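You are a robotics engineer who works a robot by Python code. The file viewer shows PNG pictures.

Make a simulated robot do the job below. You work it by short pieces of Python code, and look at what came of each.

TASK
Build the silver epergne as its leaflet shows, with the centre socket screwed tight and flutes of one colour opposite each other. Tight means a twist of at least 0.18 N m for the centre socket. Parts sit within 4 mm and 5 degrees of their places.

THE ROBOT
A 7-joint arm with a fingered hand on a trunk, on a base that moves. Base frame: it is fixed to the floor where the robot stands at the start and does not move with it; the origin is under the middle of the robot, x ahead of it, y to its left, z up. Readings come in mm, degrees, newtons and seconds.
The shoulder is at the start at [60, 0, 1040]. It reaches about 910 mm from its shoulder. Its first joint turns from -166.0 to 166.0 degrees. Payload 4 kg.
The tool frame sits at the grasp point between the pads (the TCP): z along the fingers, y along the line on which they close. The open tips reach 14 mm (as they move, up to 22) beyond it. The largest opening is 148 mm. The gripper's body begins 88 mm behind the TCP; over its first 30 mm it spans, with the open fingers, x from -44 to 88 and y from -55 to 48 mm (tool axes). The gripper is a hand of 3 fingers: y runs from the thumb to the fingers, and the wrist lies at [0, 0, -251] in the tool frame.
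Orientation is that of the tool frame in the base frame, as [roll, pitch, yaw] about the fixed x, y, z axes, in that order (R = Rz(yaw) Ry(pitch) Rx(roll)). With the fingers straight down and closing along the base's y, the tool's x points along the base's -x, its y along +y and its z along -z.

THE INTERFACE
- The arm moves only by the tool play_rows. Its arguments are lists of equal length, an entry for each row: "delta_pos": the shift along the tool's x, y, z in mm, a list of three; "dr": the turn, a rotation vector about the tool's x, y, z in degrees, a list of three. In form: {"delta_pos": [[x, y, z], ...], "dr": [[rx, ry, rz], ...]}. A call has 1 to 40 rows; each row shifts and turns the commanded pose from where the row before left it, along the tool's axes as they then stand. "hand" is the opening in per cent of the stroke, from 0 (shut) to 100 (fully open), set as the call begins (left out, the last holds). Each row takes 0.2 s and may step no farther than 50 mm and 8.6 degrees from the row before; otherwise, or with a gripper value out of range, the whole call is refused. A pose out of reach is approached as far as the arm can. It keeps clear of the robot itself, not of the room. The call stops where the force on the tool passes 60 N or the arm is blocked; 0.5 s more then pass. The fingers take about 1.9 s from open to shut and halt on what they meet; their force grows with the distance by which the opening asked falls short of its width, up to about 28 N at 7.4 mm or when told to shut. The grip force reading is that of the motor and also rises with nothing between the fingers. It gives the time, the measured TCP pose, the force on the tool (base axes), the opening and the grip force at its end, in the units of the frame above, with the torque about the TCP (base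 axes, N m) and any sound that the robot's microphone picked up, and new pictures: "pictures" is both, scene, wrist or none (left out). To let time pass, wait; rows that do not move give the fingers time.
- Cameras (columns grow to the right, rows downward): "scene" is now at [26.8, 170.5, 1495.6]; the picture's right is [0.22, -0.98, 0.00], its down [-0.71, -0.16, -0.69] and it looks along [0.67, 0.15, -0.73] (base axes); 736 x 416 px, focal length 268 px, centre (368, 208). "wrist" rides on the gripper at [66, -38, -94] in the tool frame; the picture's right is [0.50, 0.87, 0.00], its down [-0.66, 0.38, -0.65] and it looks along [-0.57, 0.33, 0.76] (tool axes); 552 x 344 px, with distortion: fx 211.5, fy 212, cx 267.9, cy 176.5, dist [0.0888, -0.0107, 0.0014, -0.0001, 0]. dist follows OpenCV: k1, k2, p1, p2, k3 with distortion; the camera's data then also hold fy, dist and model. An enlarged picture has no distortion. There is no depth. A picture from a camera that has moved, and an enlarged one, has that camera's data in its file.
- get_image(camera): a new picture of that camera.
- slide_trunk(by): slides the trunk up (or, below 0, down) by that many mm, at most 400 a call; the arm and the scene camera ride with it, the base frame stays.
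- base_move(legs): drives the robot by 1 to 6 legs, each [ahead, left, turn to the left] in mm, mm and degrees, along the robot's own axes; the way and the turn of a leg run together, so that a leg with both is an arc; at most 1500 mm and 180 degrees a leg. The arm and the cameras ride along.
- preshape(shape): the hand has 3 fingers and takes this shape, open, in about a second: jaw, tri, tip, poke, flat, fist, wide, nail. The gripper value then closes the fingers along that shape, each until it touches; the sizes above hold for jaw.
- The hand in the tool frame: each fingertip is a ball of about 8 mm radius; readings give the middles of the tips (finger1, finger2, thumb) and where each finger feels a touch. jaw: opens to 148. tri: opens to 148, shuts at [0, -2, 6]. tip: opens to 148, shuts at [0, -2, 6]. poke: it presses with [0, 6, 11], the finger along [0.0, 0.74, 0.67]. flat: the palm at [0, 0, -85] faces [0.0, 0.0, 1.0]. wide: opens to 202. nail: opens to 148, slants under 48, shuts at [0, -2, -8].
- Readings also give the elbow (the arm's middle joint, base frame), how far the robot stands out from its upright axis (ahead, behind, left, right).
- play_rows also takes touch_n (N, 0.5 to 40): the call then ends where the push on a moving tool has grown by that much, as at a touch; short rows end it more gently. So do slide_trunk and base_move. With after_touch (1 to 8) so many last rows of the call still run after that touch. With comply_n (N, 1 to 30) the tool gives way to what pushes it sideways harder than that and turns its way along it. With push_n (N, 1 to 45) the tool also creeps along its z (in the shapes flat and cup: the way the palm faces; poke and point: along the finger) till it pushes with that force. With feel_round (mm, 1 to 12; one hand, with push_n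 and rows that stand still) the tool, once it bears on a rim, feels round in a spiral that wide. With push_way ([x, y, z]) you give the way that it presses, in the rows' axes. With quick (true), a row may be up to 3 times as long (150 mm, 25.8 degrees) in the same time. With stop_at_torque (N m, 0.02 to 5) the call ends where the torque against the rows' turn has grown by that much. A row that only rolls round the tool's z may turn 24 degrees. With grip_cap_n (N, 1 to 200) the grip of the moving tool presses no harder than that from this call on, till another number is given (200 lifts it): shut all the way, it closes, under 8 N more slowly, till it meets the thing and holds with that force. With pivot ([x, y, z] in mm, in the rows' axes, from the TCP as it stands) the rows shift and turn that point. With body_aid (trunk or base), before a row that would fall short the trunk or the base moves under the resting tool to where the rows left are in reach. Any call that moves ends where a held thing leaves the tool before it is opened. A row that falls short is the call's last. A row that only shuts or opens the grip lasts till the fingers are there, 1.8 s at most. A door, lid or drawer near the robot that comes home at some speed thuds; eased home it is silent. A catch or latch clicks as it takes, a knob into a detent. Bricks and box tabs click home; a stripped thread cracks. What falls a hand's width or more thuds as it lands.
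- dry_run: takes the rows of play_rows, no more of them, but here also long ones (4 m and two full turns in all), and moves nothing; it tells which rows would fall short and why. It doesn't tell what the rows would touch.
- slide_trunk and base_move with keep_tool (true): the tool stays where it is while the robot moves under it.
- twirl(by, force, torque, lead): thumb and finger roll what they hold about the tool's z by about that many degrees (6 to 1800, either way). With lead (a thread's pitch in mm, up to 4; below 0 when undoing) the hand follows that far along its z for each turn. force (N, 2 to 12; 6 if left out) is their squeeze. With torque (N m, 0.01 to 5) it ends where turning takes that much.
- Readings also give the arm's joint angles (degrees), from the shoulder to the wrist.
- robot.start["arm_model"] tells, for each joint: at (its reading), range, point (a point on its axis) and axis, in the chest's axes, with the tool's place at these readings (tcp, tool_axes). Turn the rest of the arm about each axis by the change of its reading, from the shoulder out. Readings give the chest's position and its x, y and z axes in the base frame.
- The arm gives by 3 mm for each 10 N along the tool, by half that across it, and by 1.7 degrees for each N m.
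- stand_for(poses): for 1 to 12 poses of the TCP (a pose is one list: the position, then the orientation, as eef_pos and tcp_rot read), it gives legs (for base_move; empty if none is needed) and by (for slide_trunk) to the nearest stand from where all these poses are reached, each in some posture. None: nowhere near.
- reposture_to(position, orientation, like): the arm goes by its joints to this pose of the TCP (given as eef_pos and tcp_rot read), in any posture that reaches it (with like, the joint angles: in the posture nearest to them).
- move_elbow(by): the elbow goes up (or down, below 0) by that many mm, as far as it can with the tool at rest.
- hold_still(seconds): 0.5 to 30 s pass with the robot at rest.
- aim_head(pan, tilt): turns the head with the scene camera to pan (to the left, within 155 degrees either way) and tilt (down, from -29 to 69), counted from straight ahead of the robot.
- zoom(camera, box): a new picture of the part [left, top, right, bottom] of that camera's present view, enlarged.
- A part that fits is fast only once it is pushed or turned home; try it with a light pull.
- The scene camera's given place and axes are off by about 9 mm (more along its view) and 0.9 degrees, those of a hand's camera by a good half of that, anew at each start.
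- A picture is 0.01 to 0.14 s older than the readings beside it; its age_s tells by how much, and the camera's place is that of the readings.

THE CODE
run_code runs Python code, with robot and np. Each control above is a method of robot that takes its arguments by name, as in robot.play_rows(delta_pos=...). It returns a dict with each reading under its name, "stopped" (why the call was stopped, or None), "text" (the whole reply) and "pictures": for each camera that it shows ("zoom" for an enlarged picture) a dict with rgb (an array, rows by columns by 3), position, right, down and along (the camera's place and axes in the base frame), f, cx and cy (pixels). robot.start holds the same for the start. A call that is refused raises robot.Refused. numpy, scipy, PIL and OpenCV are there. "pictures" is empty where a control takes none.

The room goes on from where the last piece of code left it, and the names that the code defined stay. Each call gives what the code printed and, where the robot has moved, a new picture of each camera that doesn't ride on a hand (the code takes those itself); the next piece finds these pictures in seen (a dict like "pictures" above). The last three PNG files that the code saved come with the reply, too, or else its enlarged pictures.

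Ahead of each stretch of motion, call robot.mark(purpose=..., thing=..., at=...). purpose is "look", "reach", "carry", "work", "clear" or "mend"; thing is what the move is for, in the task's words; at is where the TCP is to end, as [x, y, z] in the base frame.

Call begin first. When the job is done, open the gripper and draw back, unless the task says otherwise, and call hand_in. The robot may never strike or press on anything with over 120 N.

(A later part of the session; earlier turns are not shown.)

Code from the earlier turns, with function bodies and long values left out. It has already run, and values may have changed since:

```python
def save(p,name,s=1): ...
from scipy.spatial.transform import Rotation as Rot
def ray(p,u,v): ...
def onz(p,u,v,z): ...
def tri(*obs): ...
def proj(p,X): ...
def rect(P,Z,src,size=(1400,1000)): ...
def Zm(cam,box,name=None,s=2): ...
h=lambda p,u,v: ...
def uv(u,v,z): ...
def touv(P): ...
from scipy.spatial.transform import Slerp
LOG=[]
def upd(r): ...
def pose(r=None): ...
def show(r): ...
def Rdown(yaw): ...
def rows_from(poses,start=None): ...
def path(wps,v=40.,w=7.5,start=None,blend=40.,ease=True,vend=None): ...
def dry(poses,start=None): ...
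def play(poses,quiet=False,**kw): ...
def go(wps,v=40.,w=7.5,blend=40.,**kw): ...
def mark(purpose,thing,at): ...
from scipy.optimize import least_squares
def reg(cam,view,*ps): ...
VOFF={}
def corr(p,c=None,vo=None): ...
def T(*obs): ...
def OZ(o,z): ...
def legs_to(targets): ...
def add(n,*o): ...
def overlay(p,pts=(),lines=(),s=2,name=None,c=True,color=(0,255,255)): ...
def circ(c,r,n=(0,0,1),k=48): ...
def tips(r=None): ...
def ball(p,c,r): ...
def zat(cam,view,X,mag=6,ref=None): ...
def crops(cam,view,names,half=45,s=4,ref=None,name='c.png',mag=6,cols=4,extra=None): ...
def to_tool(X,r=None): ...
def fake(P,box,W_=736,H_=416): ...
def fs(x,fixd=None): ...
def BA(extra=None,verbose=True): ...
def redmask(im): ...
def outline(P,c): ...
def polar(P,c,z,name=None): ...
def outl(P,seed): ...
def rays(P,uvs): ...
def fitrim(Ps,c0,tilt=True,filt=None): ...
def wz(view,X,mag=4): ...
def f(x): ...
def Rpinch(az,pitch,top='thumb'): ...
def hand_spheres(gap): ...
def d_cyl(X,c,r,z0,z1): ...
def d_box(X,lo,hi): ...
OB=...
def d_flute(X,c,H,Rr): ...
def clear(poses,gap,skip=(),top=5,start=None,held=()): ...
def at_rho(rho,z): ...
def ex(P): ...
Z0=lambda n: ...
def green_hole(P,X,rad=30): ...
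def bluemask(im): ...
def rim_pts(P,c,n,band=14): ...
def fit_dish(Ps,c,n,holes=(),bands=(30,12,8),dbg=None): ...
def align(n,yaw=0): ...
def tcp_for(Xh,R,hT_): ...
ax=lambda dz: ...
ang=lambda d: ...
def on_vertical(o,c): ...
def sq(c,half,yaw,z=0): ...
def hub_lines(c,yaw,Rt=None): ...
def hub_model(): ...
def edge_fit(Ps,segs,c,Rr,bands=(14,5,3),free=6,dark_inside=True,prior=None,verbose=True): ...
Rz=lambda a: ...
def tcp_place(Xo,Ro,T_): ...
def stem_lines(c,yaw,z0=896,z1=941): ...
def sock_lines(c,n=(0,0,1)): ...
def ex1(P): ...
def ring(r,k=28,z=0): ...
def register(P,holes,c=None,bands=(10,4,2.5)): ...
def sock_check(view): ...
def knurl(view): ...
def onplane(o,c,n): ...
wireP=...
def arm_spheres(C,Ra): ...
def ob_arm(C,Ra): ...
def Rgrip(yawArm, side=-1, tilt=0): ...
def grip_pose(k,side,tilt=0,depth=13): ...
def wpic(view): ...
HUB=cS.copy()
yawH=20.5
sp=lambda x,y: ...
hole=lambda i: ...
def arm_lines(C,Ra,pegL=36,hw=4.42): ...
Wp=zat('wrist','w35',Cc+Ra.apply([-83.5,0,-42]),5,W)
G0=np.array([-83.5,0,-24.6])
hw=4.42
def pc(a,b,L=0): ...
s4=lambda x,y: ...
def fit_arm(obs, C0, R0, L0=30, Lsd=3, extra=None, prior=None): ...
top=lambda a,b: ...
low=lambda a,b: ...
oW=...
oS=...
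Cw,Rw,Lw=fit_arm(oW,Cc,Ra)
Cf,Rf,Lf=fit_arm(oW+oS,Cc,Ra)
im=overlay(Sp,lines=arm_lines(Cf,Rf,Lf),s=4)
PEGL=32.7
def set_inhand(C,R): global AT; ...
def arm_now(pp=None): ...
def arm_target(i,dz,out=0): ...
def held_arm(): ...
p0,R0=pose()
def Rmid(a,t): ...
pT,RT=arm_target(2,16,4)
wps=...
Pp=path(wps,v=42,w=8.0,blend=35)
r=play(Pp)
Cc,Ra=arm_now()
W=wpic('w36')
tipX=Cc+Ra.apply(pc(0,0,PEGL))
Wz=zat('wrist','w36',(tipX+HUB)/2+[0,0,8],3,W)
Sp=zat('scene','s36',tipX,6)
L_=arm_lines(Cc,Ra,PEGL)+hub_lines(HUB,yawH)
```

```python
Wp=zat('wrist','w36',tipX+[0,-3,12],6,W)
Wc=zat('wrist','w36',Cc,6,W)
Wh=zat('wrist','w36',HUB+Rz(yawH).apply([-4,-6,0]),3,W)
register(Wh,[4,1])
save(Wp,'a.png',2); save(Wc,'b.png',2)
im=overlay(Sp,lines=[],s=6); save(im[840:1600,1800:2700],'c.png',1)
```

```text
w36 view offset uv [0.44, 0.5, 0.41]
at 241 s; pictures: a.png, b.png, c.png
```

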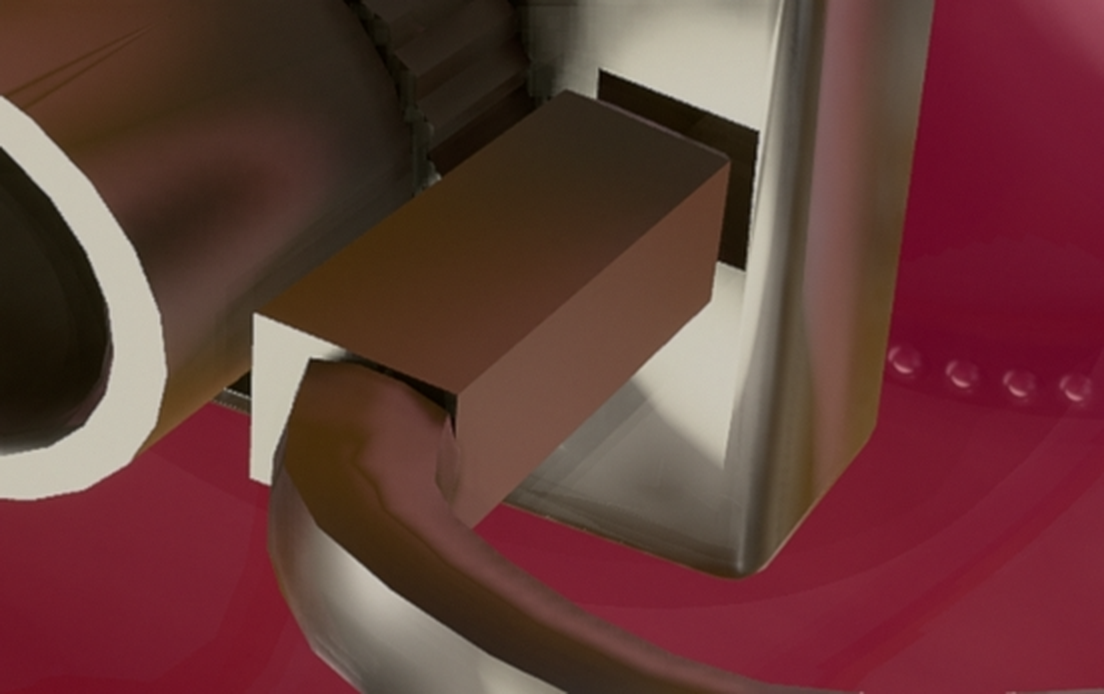

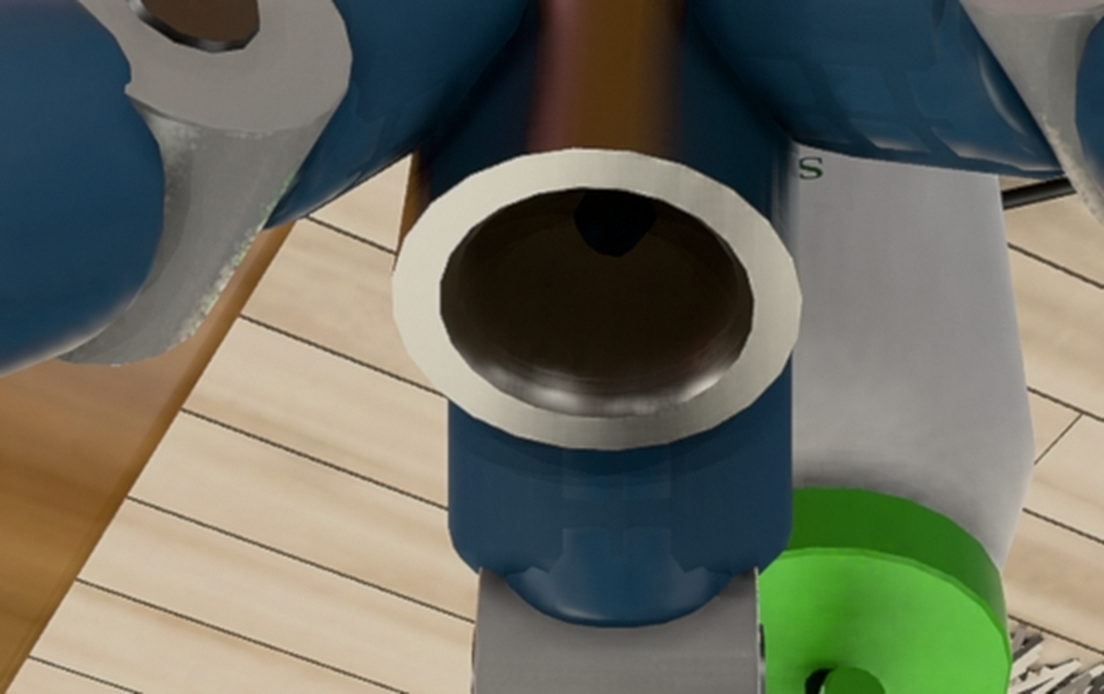

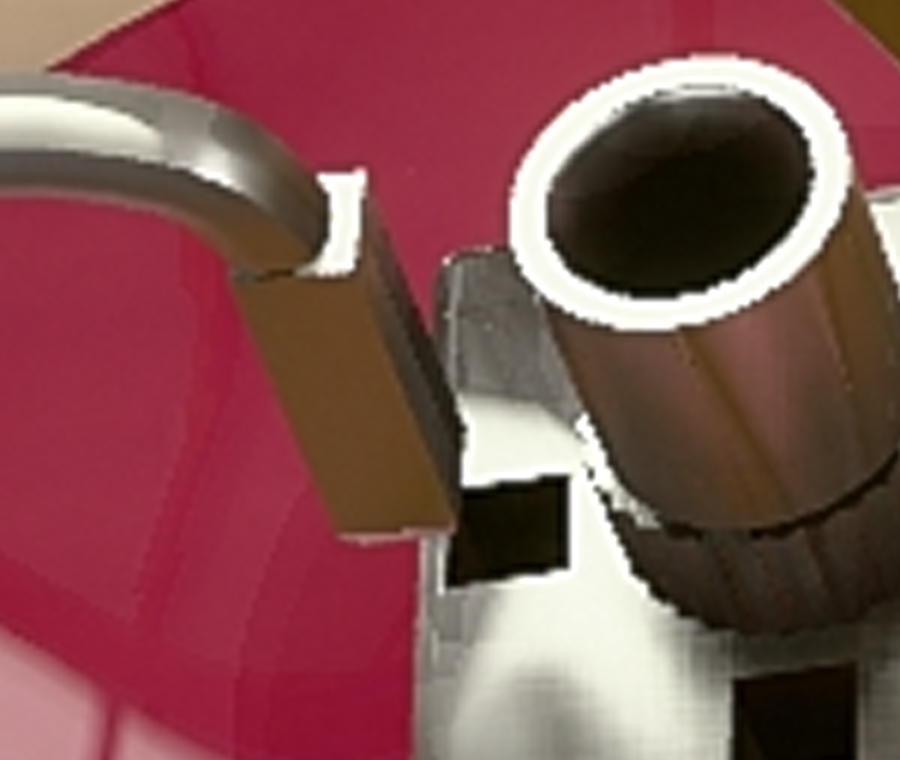

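```python
def reg_pts(view,obs,prior=(3,3,1.)):
    # obs: (pic,u,v,sig,X) known world points -> translation of the view
    VOFF.pop(view,None)
    def f(x):
        out=[]
        for p,u,v,sig,X in obs: out+=list((proj(corr(p,vo=np.r_[x,0,0,0]),X)[0]-[u,v])/sig)
        return np.r_[out,x/np.array(prior)]
    s=least_squares(f,np.zeros(3)); VOFF[view]=np.r_[s.x,0,0,0]; print(view,'off uv',touv(s.x).round(2),'res',s.fun[:-3].round(1))
hc=lambda i,a,b:hole(i)+Rz(yawH+90*i).apply([a*4.5,b*4.5,0])
s6=lambda x,y:(Sp,(x+1800)/6,(y+840)/6)
for X,px in((hc(2,-1,1),(599,69)),(hc(2,1,1),(759,131)),(hc(2,1,-1),(746,270))): print(proj(corr(Wp),X)[0]*2,px)
register(Sp,[1,4])
for X,px in((hc(2,1,1),(446,588)),(hc(2,-1,1),(569,569)),(hc(2,-1,-1),(570,474))): print(proj(corr(Sp),X)[0]*6-[1800,840],px)
def cupc(P,x,y):
    # ellipse middle -> image of the true centre
    q=corr(P); e=proj(q,Cc+Ra.apply(circ([0,0,0],10.3))); m=(e.max(0)+e.min(0))/2; d=proj(q,Cc)[0]-m
    return (P,x/2+d[0],y/2+d[1],2.5,lambda L:np.zeros(3))
oW=[(*h(Wp,254,313),1.,top(-1,1)),(*h(Wp,457,392),1.,top(1,1)),(*h(Wp,251,477),1.,top(-1,-1)),(*h(Wp,564,93),1.,low(-1,1)),(*h(Wp,728,161),1.,low(1,1)),(*h(Wp,711,301),1.,low(1,-1)),cupc(Wc,597,299)]
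oS=[(*s6(233,281),.7,top(1,1)),(*s6(357,271),.7,top(-1,1)),(*s6(364,171),.7,top(-1,-1)),(*s6(337,535),.7,low(1,1)),(*s6(456,527),.7,low(-1,1)),(*s6(466,425),1.5,low(-1,-1))]
Cw,Rw,Lw=fit_arm(oW,Cc,Ra,32.5,1); Cf,Rf,Lf=fit_arm(oW+oS,Cc,Ra,32.5,1)
for C,R,L in((Cw,Rw,Lw),(Cf,Rf,Lf)): print('tip in hole frame',Rz(yawH+180).inv().apply(C+R.apply(pc(0,0,L))-hole(2)).round(2),(Rz(yawH+180).inv()*R).as_euler('xyz',degrees=True).round(2))
```

```text
[601.6  71.4] (599, 69)
[753.5 130.7] (759, 131)
[740.4 263.6] (746, 270)
s36 view offset uv [0.19, 0.09, -0.02]
[446.7 585.3] (446, 588)
[565.3 568.1] (569, 569)
[568.7 473.2] (570, 474)
C [ 413.5  219.5 1025.1] uv [ 452.3  120.9 1025.1] rpy [   0.2   -0.9 -161.4] L 32.5 sd [0.2 0.4 0.5 0.4 0.2 0.3 0.4]
res [-0.2 -0.2 -0.   0.2  0.3  0.2  0.  -0.9  0.3  0.1 -0.3  0.7 -0.2 -0.3]
C [ 413.7  220.6 1023.9] uv [ 452.7  121.8 1023.9] rpy [   0.2   -0.9 -161.5] L 32.9 sd [0.2 0.5 0.3 0.4 0.1 0.3 0.3]
res [ 0.1  0.1 -0.8  0.3  0.5 -0.3  0.7 -0.6  0.1  0.2 -0.5  0.  -3.5 -1.7 -1.2  0.2 -1.3 -0.5 -0.7  0.3 -0.  -0.3  0.1 -1.5 -0.1  0.1]
tip in hole frame [ 4.4  6.5 17.9] [ 0.2 -0.9 -1.9]
tip in hole frame [ 3.9  5.7 16.2] [ 0.2 -0.9 -2. ]
at 241 s; pictures: none, as the robot has not moved
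```

```python
def fit_peg(obs,tip0,R0,hw0=4.5,hsd=.1,L0=33,Lsd=1,quiet=False):
    # obs: (pic,u,v,sig,a,b,low) ; frame at the peg's lower end (end of its straight part)
    def f(x):
        R=Rot.from_rotvec(x[3:6],degrees=True)*R0; out=[]
        for p,u,v,sig,a,b,lo in obs:
            out+=list((proj(corr(p),tip0+x[:3]+R.apply([a*x[6],b*x[6],0 if lo else x[7]]))[0]-[u,v])/sig)
        return np.r_[out,(x[6]-hw0)/hsd,(x[7]-L0)/Lsd,x[:6]/20]
    s=least_squares(f,np.r_[np.zeros(6),hw0,L0],loss='soft_l1',f_scale=2); x=s.x
    sd=np.sqrt(np.diag(np.linalg.inv(s.jac.T@s.jac)))
    print('hw',x[6].round(2),'L',x[7].round(2),'sd',sd.round(2).tolist()); print('res',s.fun[:-8].round(1).tolist())
    return tip0+x[:3],Rot.from_rotvec(x[3:6],degrees=True)*R0
def rel(i,tip,R):
    Ro=Rz(yawH+90*i); d=Ro.inv().apply(tip-hole(i)); e=(Ro.inv()*R).as_euler('xyz',degrees=True); print('tip in hole frame',d.round(2).tolist(),'rpy',e.round(2).tolist()); return d,e
hc=lambda i,a,b:hole(i)+Rz(yawH+90*i).apply([a*4.73,b*4.73,0])
reg_pts('w36',[(*h(Wp,599,69),1,hc(2,-1,1)),(*h(Wp,759,131),1,hc(2,1,1)),(*h(Wp,746,270),1,hc(2,1,-1))],prior=(3,3,.3))
reg_pts('s36',[(*s6(446,588),.5,hc(2,1,1)),(*s6(569,569),.5,hc(2,-1,1)),(*s6(570,474),.5,hc(2,-1,-1))],prior=(3,3,.3))
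oW=[(*h(Wp,254,313),1.,-1,1,0),(*h(Wp,457,392),1.,1,1,0),(*h(Wp,251,477),1.,-1,-1,0),(*h(Wp,564,93),1.,-1,1,1),(*h(Wp,728,161),1.,1,1,1),(*h(Wp,711,301),1.,1,-1,1)]
oS=[(*s6(233,281),.7,1,1,0),(*s6(357,271),.7,-1,1,0),(*s6(364,171),.7,-1,-1,0),(*s6(337,535),.7,1,1,1),(*s6(456,527),.7,-1,1,1),(*s6(466,425),1.5,-1,-1,1)]
tp,Rp=fit_peg(oW+oS,Cf+Rf.apply(pc(0,0,33)),Rf,hsd=.3); rel(2,tp,Rp)
print('cup from peg end', Rp.inv().apply(T(cupc(Wc,597,299)[:3],h(Sp,263,327))[0]-tp))
print([l for l in LOG[-1]['text'].split('\n')][:3])
```

```text
w36 off uv [0.7 0.6 0. ] res [ 0.2 -0.3  0.1 -0.  -0.3  0.3]
s36 off uv [0.1 0.1 0. ] res [-0.6  0.3 -0.1  0.6  0.7 -1. ]
hw 4.44 L 32.6 sd [0.07, 0.2, 0.31, 0.42, 0.15, 0.4, 0.03, 0.35]
res [-0.2, 0.0, -0.6, 0.3, 0.5, 0.0, 0.2, -0.8, 0.2, 0.1, -0.2, 0.5, -0.5, 0.8, -0.4, 0.0, 0.2, 0.8, 0.3, 0.1, 0.6, -1.1, 0.1, 0.2]
tip in hole frame [3.76, 5.82, 16.26] rpy [0.36, -1.05, -1.82]
cup from peg end [85.6 -3.2 54.1]
['time: 241.0', 'eef_pos: [412.5, 220.8, 1015.2]', 'tcp_rot: [-179.9, 0.5, -76.7]']
at 241 s; pictures: none, as the robot has not moved
```

```python
def peg_to(i,tip,Rp,dz,off=(0,0),rot=True):
    # TCP pose that puts the peg's end at dz over hole i, square to it
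    p,R=pose(); Ro=Rz(yawH+90*i) if rot else Rp
    T_=(R.inv().apply(tip-p),R.inv()*Rp)
    return tcp_place(hole(i)+Rz(yawH+90*i).apply([off[0],off[1],dz]),Ro,T_),T_
(pT,RT),PT_=peg_to(2,tp,Rp,3.5)
r=go([(pT+[0,0,3],RT),(pT,RT)],v=6,blend=3)
print('target',pT.round(1),RT.as_euler('xyz',degrees=True).round(1))
def peg_now():
    p,R=pose(); return p+R.apply(PT_[0]),R*PT_[1]
def peg_lines(tp,Rp,L=32.6):
    a=sq([0,0,0],4.44,0); b=a+[0,0,L]; return [tp+Rp.apply(l) for l in [a,b]+[np.array([a[i],b[i]]) for i in range(4)]]
def hole_lines(i): return [np.array([hc(i,a,b) for a,b in((1,1),(-1,1),(-1,-1),(1,-1),(1,1))])]
def look_peg(i,n,scene=True,ov=False):
    global W,Wp,Sp,s6,tp0,Rp0
    tp0,Rp0=peg_now(); W=wpic('w%d'%n); Wp=zat('wrist','w%d'%n,tp0+[0,0,13],5,W)
    if ov: overlay(Wp,lines=peg_lines(tp0,Rp0)+hole_lines(i),s=2,name='a.png')
    else: save(Wp,'a.png',2)
    if scene:
        Sp=zat('scene','s%d'%n,tp0+[0,0,13],6); u,v=(proj(corr(Sp),tp0+[0,0,13])[0]*6).astype(int); x0,y0=max(u-400,0),max(v-350,0)
        im=overlay(Sp,lines=(peg_lines(tp0,Rp0)+hole_lines(i)) if ov else [],s=6); save(im[y0:y0+700,x0:x0+800],'b.png',1)
        s6=lambda x,y,P=Sp:(P,(x+x0)/6,(y+y0)/6)
    print('pred W',[(k,(proj(corr(Wp),tp0+Rp0.apply([k[0]*4.44,k[1]*4.44,0 if k[2] else 32.6]))[0]*2).round().astype(int).tolist()) for k in[(a,b,l) for l in(0,1) for a,b in((-1,1),(1,1),(1,-1),(-1,-1))]])
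    print('hole W',[((a,b),(proj(corr(Wp),hc(i,a,b))[0]*2).round().astype(int).tolist()) for a,b in((-1,1),(1,1),(1,-1),(-1,-1))])
    if scene:
        print('pred S',[(k,(proj(corr(Sp),tp0+Rp0.apply([k[0]*4.44,k[1]*4.44,0 if k[2] else 32.6]))[0]*6-[x0,y0]).round().astype(int).tolist()) for k in[(a,b,l) for l in(0,1) for a,b in((-1,1),(1,1),(1,-1),(-1,-1))]])
        print('hole S',[((a,b),(proj(corr(Sp),hc(i,a,b))[0]*6-[x0,y0]).round().astype(int).tolist()) for a,b in((-1,1),(1,1),(1,-1),(-1,-1))])
look_peg(2,37)
```

```text
t 242.5 stop None pos [414.1 224.5 999.8] uv [454.  125.6 999.8] rot [-178.7, 1.1, -74.9] F [-0.5, 0.3, -1.3] M [-0.06, 0.01, 0.01] gap 15.9 gf 18.5
    fingertips: [[11.9, 7.1, 4.7], [-14.2, 8.3, 5.2], [-0.3, -13.9, 5.1]]
    touch: [[7.5, 6.3, 6.4], [-10.0, 5.8, 4.6], [-0.7, -8.8, 5.1]]
    joint angles: [-38.7, 51.0, 18.6, 60.3, -16.8, 71.2, -34.7]
    joints allow a turn about the tool's z of: [230.0, -150.0]
    stops so far: 1
target [ 414.1  224.5 1000.9] [-178.9    1.   -74.9]
pred W [((-1, 1, 0), [302, 367]), ((1, 1, 0), [473, 435]), ((1, -1, 0), [465, 569]), ((-1, -1, 0), [301, 507]), ((-1, 1, 1), [562, 185]), ((1, 1, 1), [700, 244]), ((1, -1, 1), [685, 363]), ((-1, -1, 1), [551, 308])]
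hole W [((-1, 1), [578, 166]), ((1, 1), [723, 228]), ((1, -1), [706, 354]), ((-1, -1), [566, 296])]
pred S [((-1, 1, 0), [391, 243]), ((1, 1, 0), [270, 260]), ((1, -1, 0), [275, 165]), ((-1, -1, 0), [396, 147]), ((-1, 1, 1), [499, 484]), ((1, 1, 1), [381, 501]), ((1, -1, 1), [386, 407]), ((-1, -1, 1), [502, 390])]
hole S [((-1, 1), [509, 507]), ((1, 1), [384, 525]), ((1, -1), [388, 425]), ((-1, -1), [512, 407])]
at 243 s; pictures: scene, a.png, b.png
```

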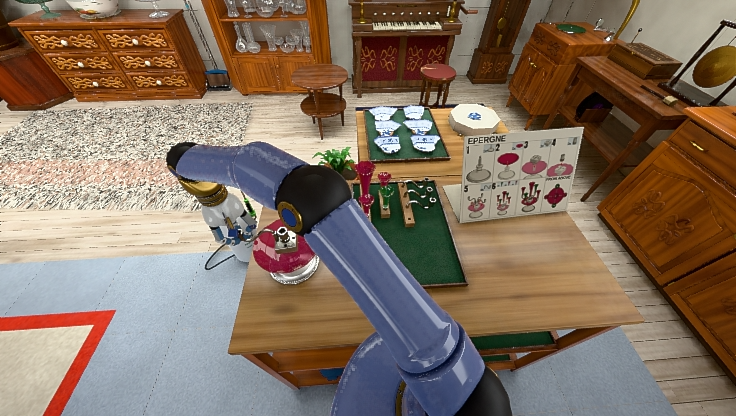

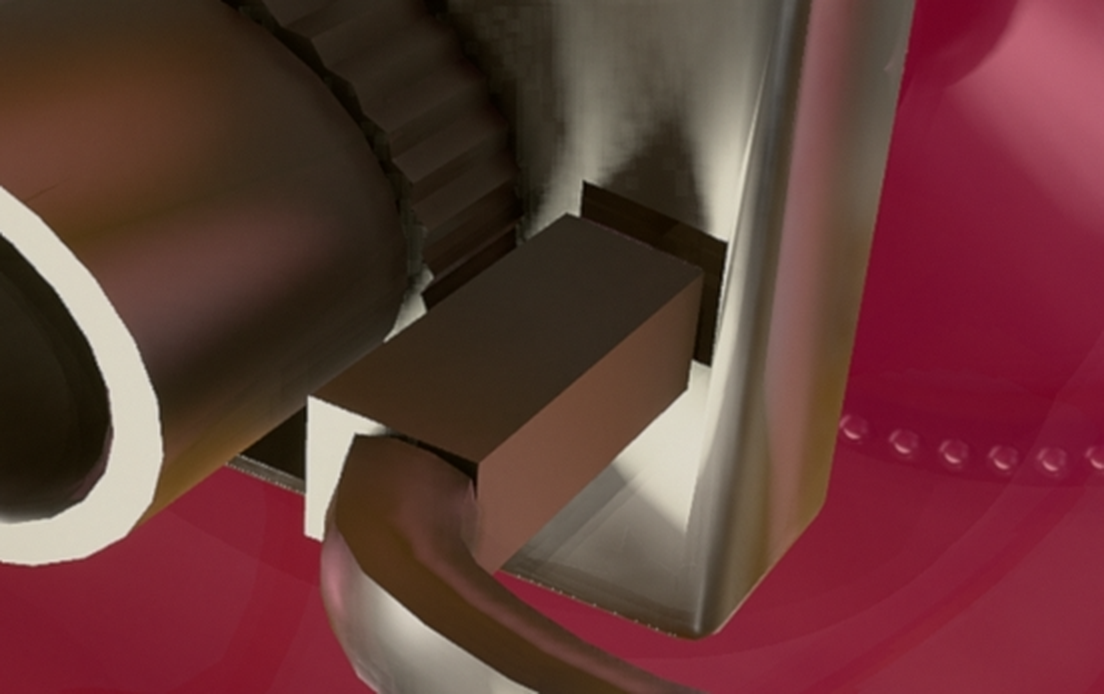

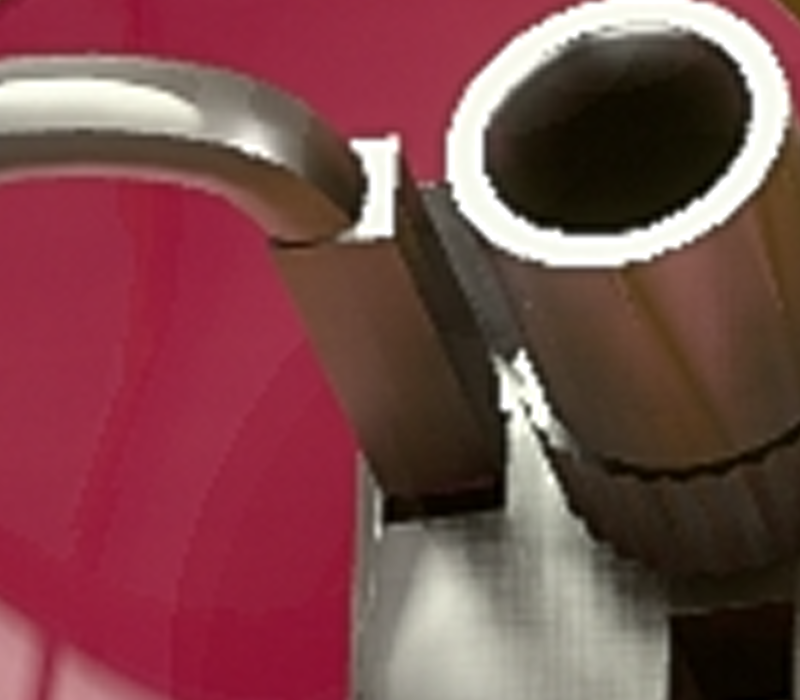

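```python
def meas(i,wp,wh,sp=None,sh=None):
    reg_pts(Wp['view'],[(*h(Wp,*px),1,hc(i,*k)) for k,px in wh.items()],prior=(3,3,.4))
    o=[(*h(Wp,*px),1.,*k) for k,px in wp.items()]
    if sp:
        if sh: reg_pts(Sp['view'],[(*s6(*px),.6,hc(i,*k)) for k,px in sh.items()],prior=(1,1,.3))
        o+=[(*s6(*px),.8,*k) for k,px in sp.items()]
    tp,Rp=fit_peg(o,tp0,Rp0,4.44,.015,32.6,.2); rel(i,tp,Rp); return tp,Rp
tp,Rp=meas(2,{(-1,1,0):(308,396),(1,1,0):(479,464),(-1,-1,0):(305,534),(-1,1,1):(567,215),(1,1,1):(703,270),(1,-1,1):(689,388)},{(-1,1):(582,180),(1,1):(727,242),(1,-1):(711,366)},
 {(1,1,0):(270,246),(-1,1,0):(394,236),(-1,-1,0):(397,136),(1,1,1):(381,496),(-1,1,1):(500,481)},{(1,1):(384,524),(-1,1):(506,508)})
```

```text
w37 off uv [ 0.5 -0.8 -0. ] res [ 0.3 -0.1  0.1 -0.1 -0.4  0.2]
s37 off uv [ 0.1 -0.  -0. ] res [-0.4  0.3  0.4 -0.3]
hw 4.44 L 32.67 sd [0.08, 0.19, 0.27, 0.31, 0.16, 0.48, 0.01, 0.19]
res [0.2, 0.4, -0.8, -0.2, 0.6, -0.2, 0.0, -1.3, 0.5, 0.5, -0.4, 0.1, 0.3, 0.9, -0.2, -0.6, 0.0, 0.4, 0.0, -1.0, -0.3, -1.4]
tip in hole frame [-0.15, -1.17, 2.47] rpy [-0.27, -0.06, -0.06]
at 243 s; pictures: none, as the robot has not moved
```

```python
(pT,RT),PT_=peg_to(2,tp,Rp,2.2,rot=False)
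Pp=[(pT,RT)]+[(pT+[0,0,-d],RT) for d in(1,2.5,4.5,7)]
r=play(Pp,touch_n=2.5)
look_peg(2,38)
```

```text
t 244.0 stop None pos [413.8 222.8 994.1] uv [453.3 124.  994.1] rot [-178.7, 1.1, -74.9] F [0.9, 0.1, -1.0] M [-0.01, 0.03, 0.01] gap 16.1 gf 18.2
    fingertips: [[11.9, 7.1, 4.7], [-14.2, 8.3, 5.2], [-0.3, -13.9, 5.1]]
    touch: [[6.9, 7.2, 5.1], [-10.3, 6.1, 5.5], [-2.4, -9.0, 4.9]]
    joint angles: [-38.8, 51.4, 18.5, 60.7, -16.9, 70.5, -34.5]
    joints allow a turn about the tool's z of: [230.0, -150.0]
    stops so far: 1
pred W [((-1, 1, 0), [300, 364]), ((1, 1, 0), [471, 432]), ((1, -1, 0), [461, 567]), ((-1, -1, 0), [298, 504]), ((-1, 1, 1), [562, 185]), ((1, 1, 1), [700, 244]), ((1, -1, 1), [684, 364]), ((-1, -1, 1), [551, 308])]
hole W [((-1, 1), [523, 194]), ((1, 1), [673, 258]), ((1, -1), [658, 386]), ((-1, -1), [513, 326])]
pred S [((-1, 1, 0), [394, 245]), ((1, 1, 0), [273, 262]), ((1, -1, 0), [278, 167]), ((-1, -1, 0), [398, 150]), ((-1, 1, 1), [499, 483]), ((1, 1, 1), [382, 500]), ((1, -1, 1), [386, 405]), ((-1, -1, 1), [502, 389])]
hole S [((-1, 1), [502, 457]), ((1, 1), [377, 475]), ((1, -1), [382, 375]), ((-1, -1), [506, 357])]
at 244 s; pictures: scene, a.png, b.png
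```

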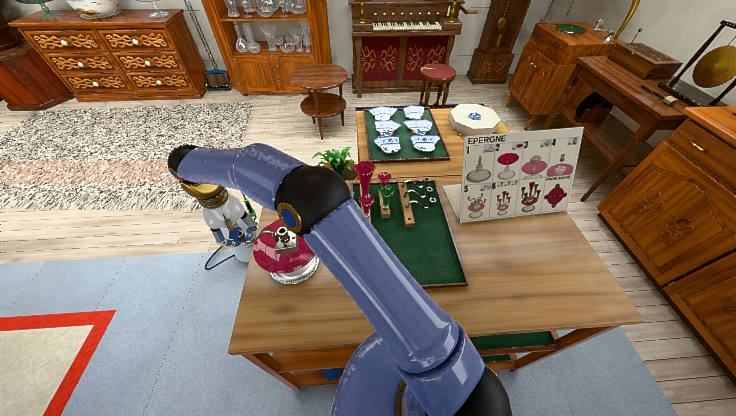

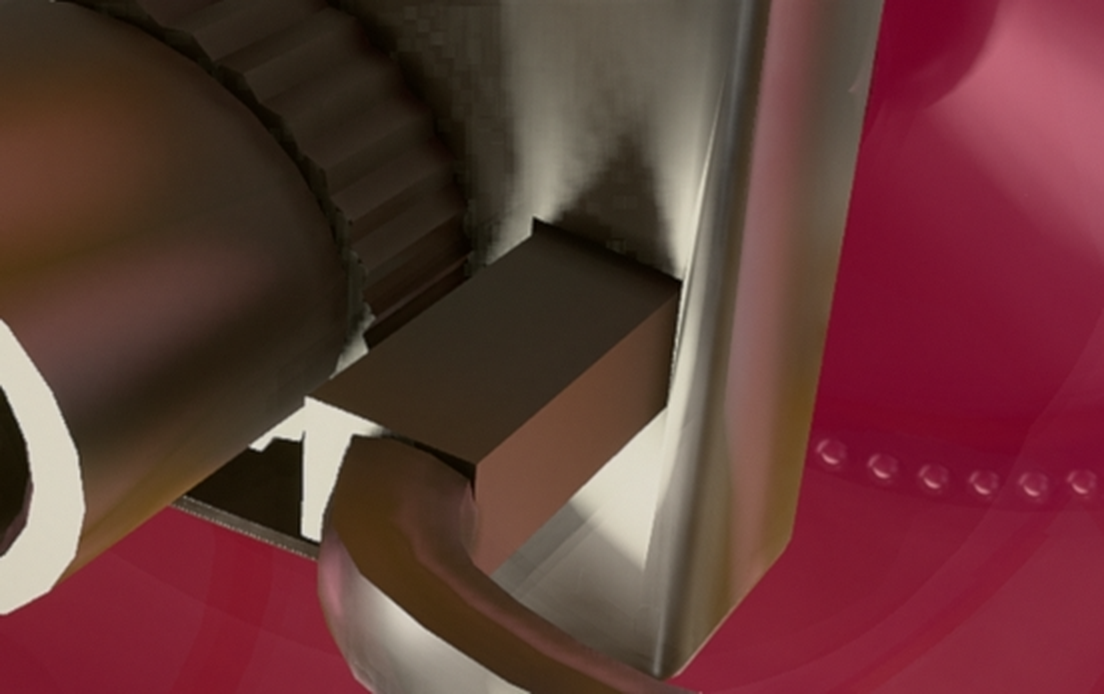

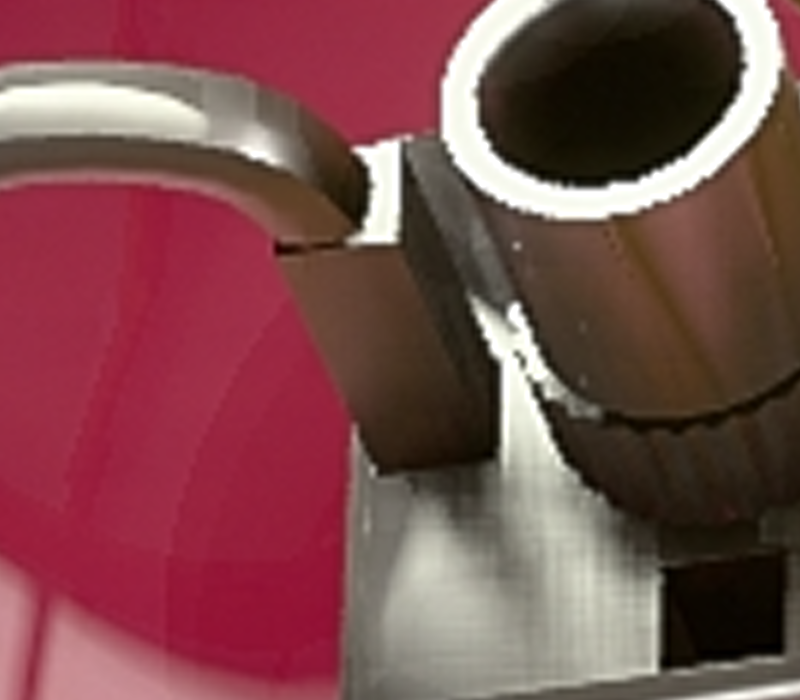

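```python
p,R=pose()
Pp=[(p+[0,0,-d],R) for d in(2.5,5.5,8.5,11,13,15,17,19,21)]
r=play(Pp,touch_n=2.0)
print('peg end rel hub top',peg_now()[0][2]-HUB[2])
look_peg(2,39)
```

```text
t 246.2 stop stopped in row 8: the force on the tool changed by as much as was asked; the commanded pose now lies on the row's line, as far along as the tool got pos [414.6 223.4 977.4] uv [454.2 124.4 977.4] rot [-178.7, 1.1, -74.9] F [-0.3, 0.3, -0.3] M [0.01, 0.01, 0.03] gap 16.2 gf 17.5
    fingertips: [[12.3, 8.2, 4.3], [-14.2, 8.3, 5.2], [-0.3, -13.9, 5.1]]
    touch: [[7.0, 5.8, 6.5], [-10.5, 5.4, 5.5], [-1.9, -8.8, 5.0]]
    joint angles: [-38.7, 52.3, 18.3, 62.0, -17.1, 68.3, -34.3]
    joints allow a turn about the tool's z of: [230.0, -150.0]
    stops so far: 1
    stopped in row 8: the force on the tool changed by as much as was asked; the commanded pose now lies on the row's line, as far along as the tool got
peg end rel hub top -19.92981196884955
pred W [((-1, 1, 0), [300, 365]), ((1, 1, 0), [471, 433]), ((1, -1, 0), [462, 566]), ((-1, -1, 0), [299, 504]), ((-1, 1, 1), [561, 184]), ((1, 1, 1), [700, 243]), ((1, -1, 1), [684, 362]), ((-1, -1, 1), [551, 307])]
hole W [((-1, 1), [413, 284]), ((1, 1), [579, 352]), ((1, -1), [567, 488]), ((-1, -1), [407, 425])]
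pred S [((-1, 1, 0), [396, 250]), ((1, 1, 0), [277, 267]), ((1, -1, 0), [282, 172]), ((-1, -1, 0), [400, 155]), ((-1, 1, 1), [497, 480]), ((1, 1, 1), [382, 497]), ((1, -1, 1), [386, 403]), ((-1, -1, 1), [500, 387])]
hole S [((-1, 1), [436, 342]), ((1, 1), [312, 361]), ((1, -1), [316, 260]), ((-1, -1), [440, 243])]
at 246 s; pictures: scene, a.png, b.png
```

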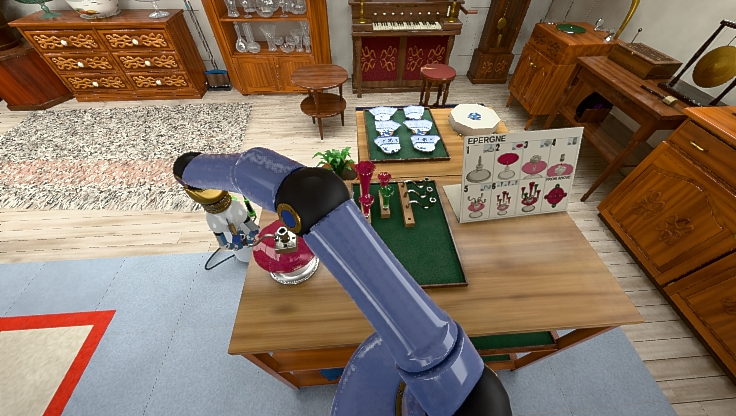

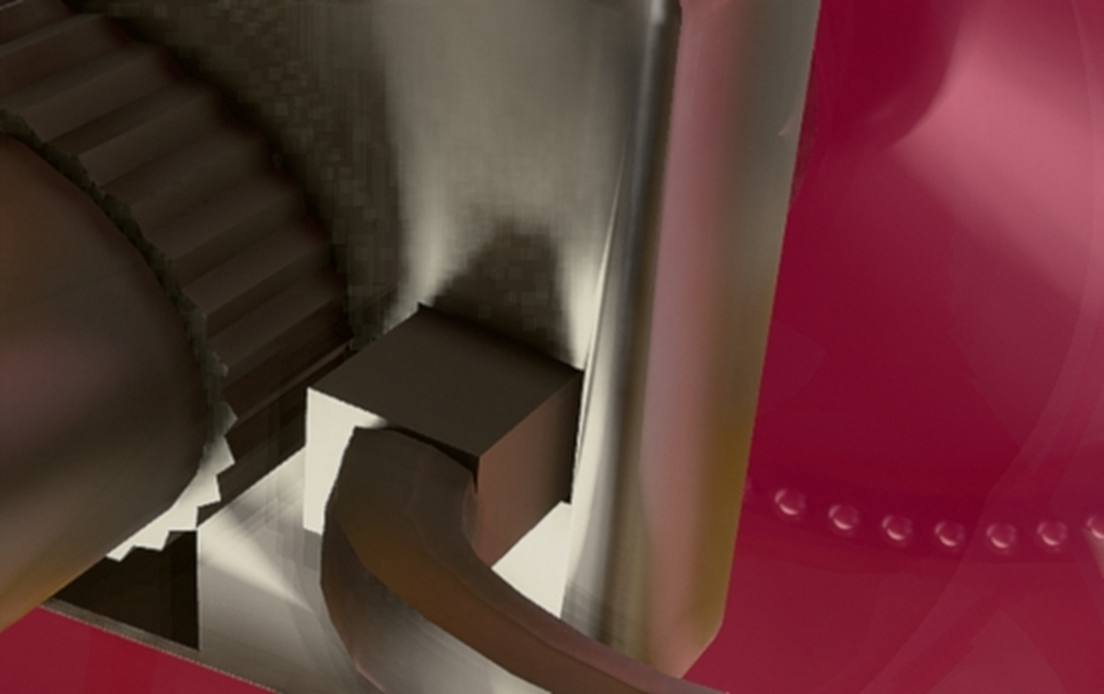

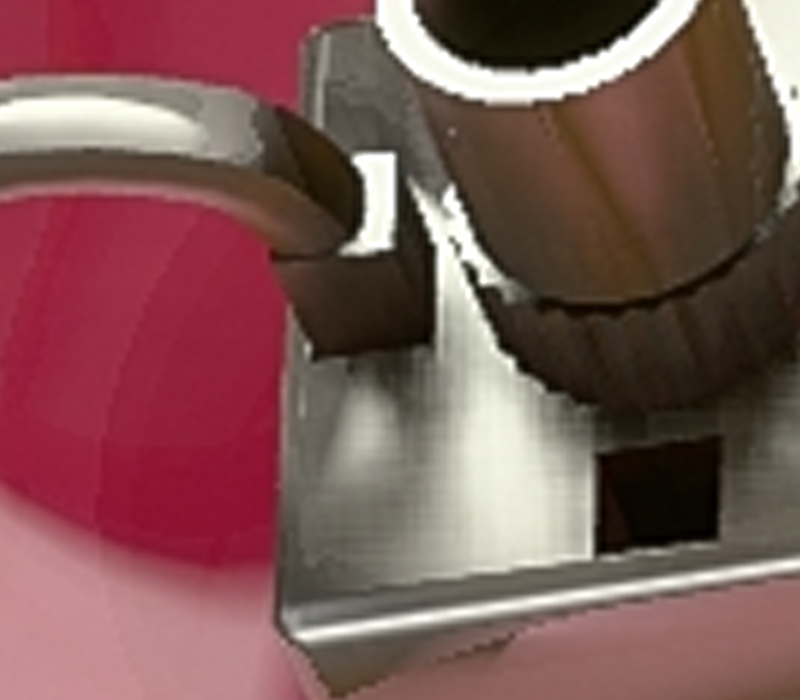

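```python
tp,Rp=meas(2,{(-1,1,0):(308,387),(1,1,0):(477,458),(-1,-1,0):(305,527)},{(-1,1):(420,303),(1,1):(583,372),(1,-1):(571,503)},
 {(1,1,0):(272,259),(-1,1,0):(394,250),(-1,-1,0):(396,152)},{(1,1):(311,360),(-1,1):(435,343)})
print('peg top over hub',(tp+Rp.apply([0,0,32.6]))[2]-HUB[2])
mark('work','arm',pose()[0]+[0,0,-3])
p,R=pose()
r=play([(p+[0,0,-d],R) for d in(1.5,3,3,3,3)])
look_peg(2,40)
```

```text
w39 off uv [ 0.5 -1.1  0.1] res [-0.7  0.1  0.5 -0.8  0.2  0.7]
s39 off uv [ 0.1 -0.  -0. ] res [-0.1  0.2  0.1 -0.2]
hw 4.44 L 32.6 sd [1.11, 0.79, 0.38, 1.3, 1.95, 0.62, 0.01, 0.2]
res [0.5, 0.6, -0.4, -0.2, -0.2, -0.2, 0.1, 0.8, -0.4, -0.3, 0.0, 0.1]
tip in hole frame [0.89, -0.62, -19.52] rpy [-1.31, -1.79, -0.39]
peg top over hub 13.059686893012667
t 247.7 stop None pos [414.9 223.6 975.1] uv [454.6 124.5 975.1] rot [-178.8, 1.1, -74.8] F [-2.5, -0.7, 0.2] M [0.0, 0.0, 0.02] gap 16.1 gf 17.7
    mean force: [-2.78, -0.69, 1.06]
    fingertips: [[12.1, 7.2, 5.4], [-14.3, 8.7, 5.1], [0.1, -13.4, 4.6]]
    touch: [[6.7, 6.7, 6.0], [-10.0, 7.1, 4.5], [-1.9, -8.3, 4.7]]
    joint angles: [-38.7, 52.4, 18.3, 62.3, -17.1, 67.9, -34.2]
    joints allow a turn about the tool's z of: [230.0, -150.0]
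    stops so far: 1
pred W [((-1, 1, 0), [298, 366]), ((1, 1, 0), [467, 433]), ((1, -1, 0), [459, 566]), ((-1, -1, 0), [297, 504]), ((-1, 1, 1), [562, 186]), ((1, 1, 1), [699, 245]), ((1, -1, 1), [684, 363]), ((-1, -1, 1), [552, 308])]
hole W [((-1, 1), [396, 299]), ((1, 1), [565, 367]), ((1, -1), [553, 502]), ((-1, -1), [392, 439])]
pred S [((-1, 1, 0), [397, 251]), ((1, 1, 0), [279, 268]), ((1, -1, 0), [283, 173]), ((-1, -1, 0), [400, 157]), ((-1, 1, 1), [496, 480]), ((1, 1, 1), [382, 496]), ((1, -1, 1), [385, 403]), ((-1, -1, 1), [498, 387])]
hole S [((-1, 1), [425, 329]), ((1, 1), [300, 347]), ((1, -1), [305, 247]), ((-1, -1), [428, 229])]
at 248 s; pictures: scene, a.png, b.png
```

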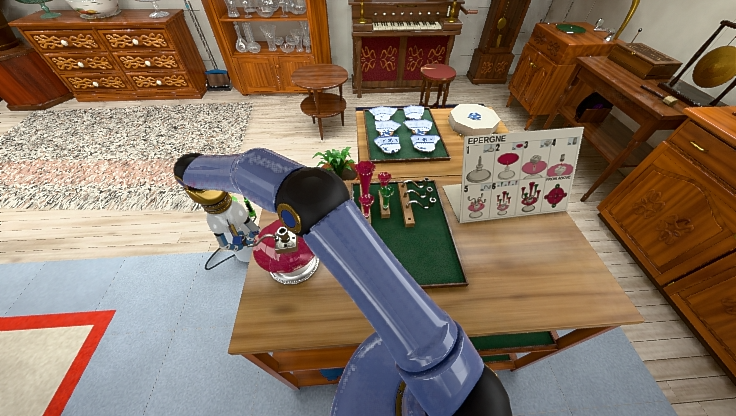

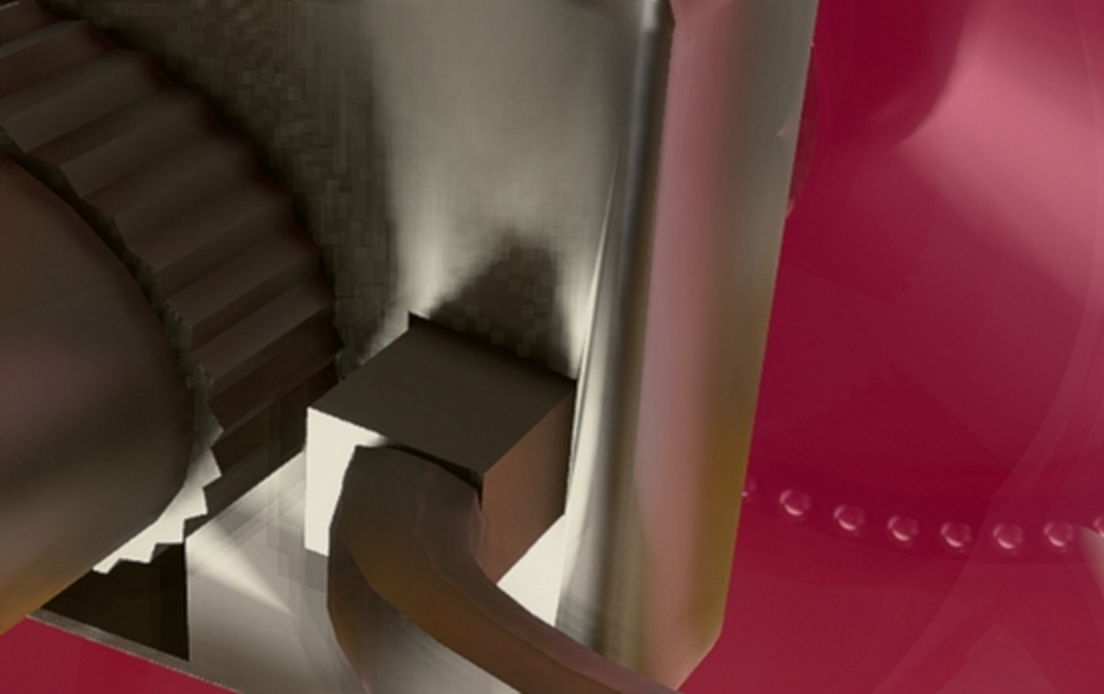

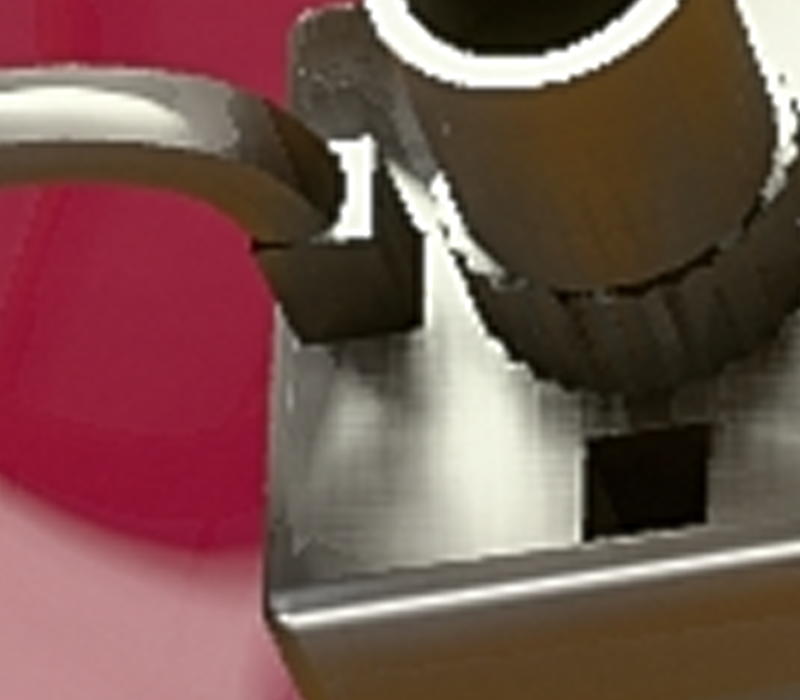

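```python
Lz=Zm('scene',[460,180,520,222],'a.png',2)
Sq=zat('scene','s40',HUB,6)
hb=[sq(HUB,28.8,yawH),sq(HUB+[0,0,-22],28.8,yawH)]
overlay(Sq,lines=hb,s=2,name='b.png')
Wq=zat('wrist','w40',HUB+Rz(yawH).apply([-15,-15,-10]),2.5)
overlay(Wq,lines=hb,s=2,name='c.png')
```

```text
at 248 s; pictures: a.png, b.png, c.png
```

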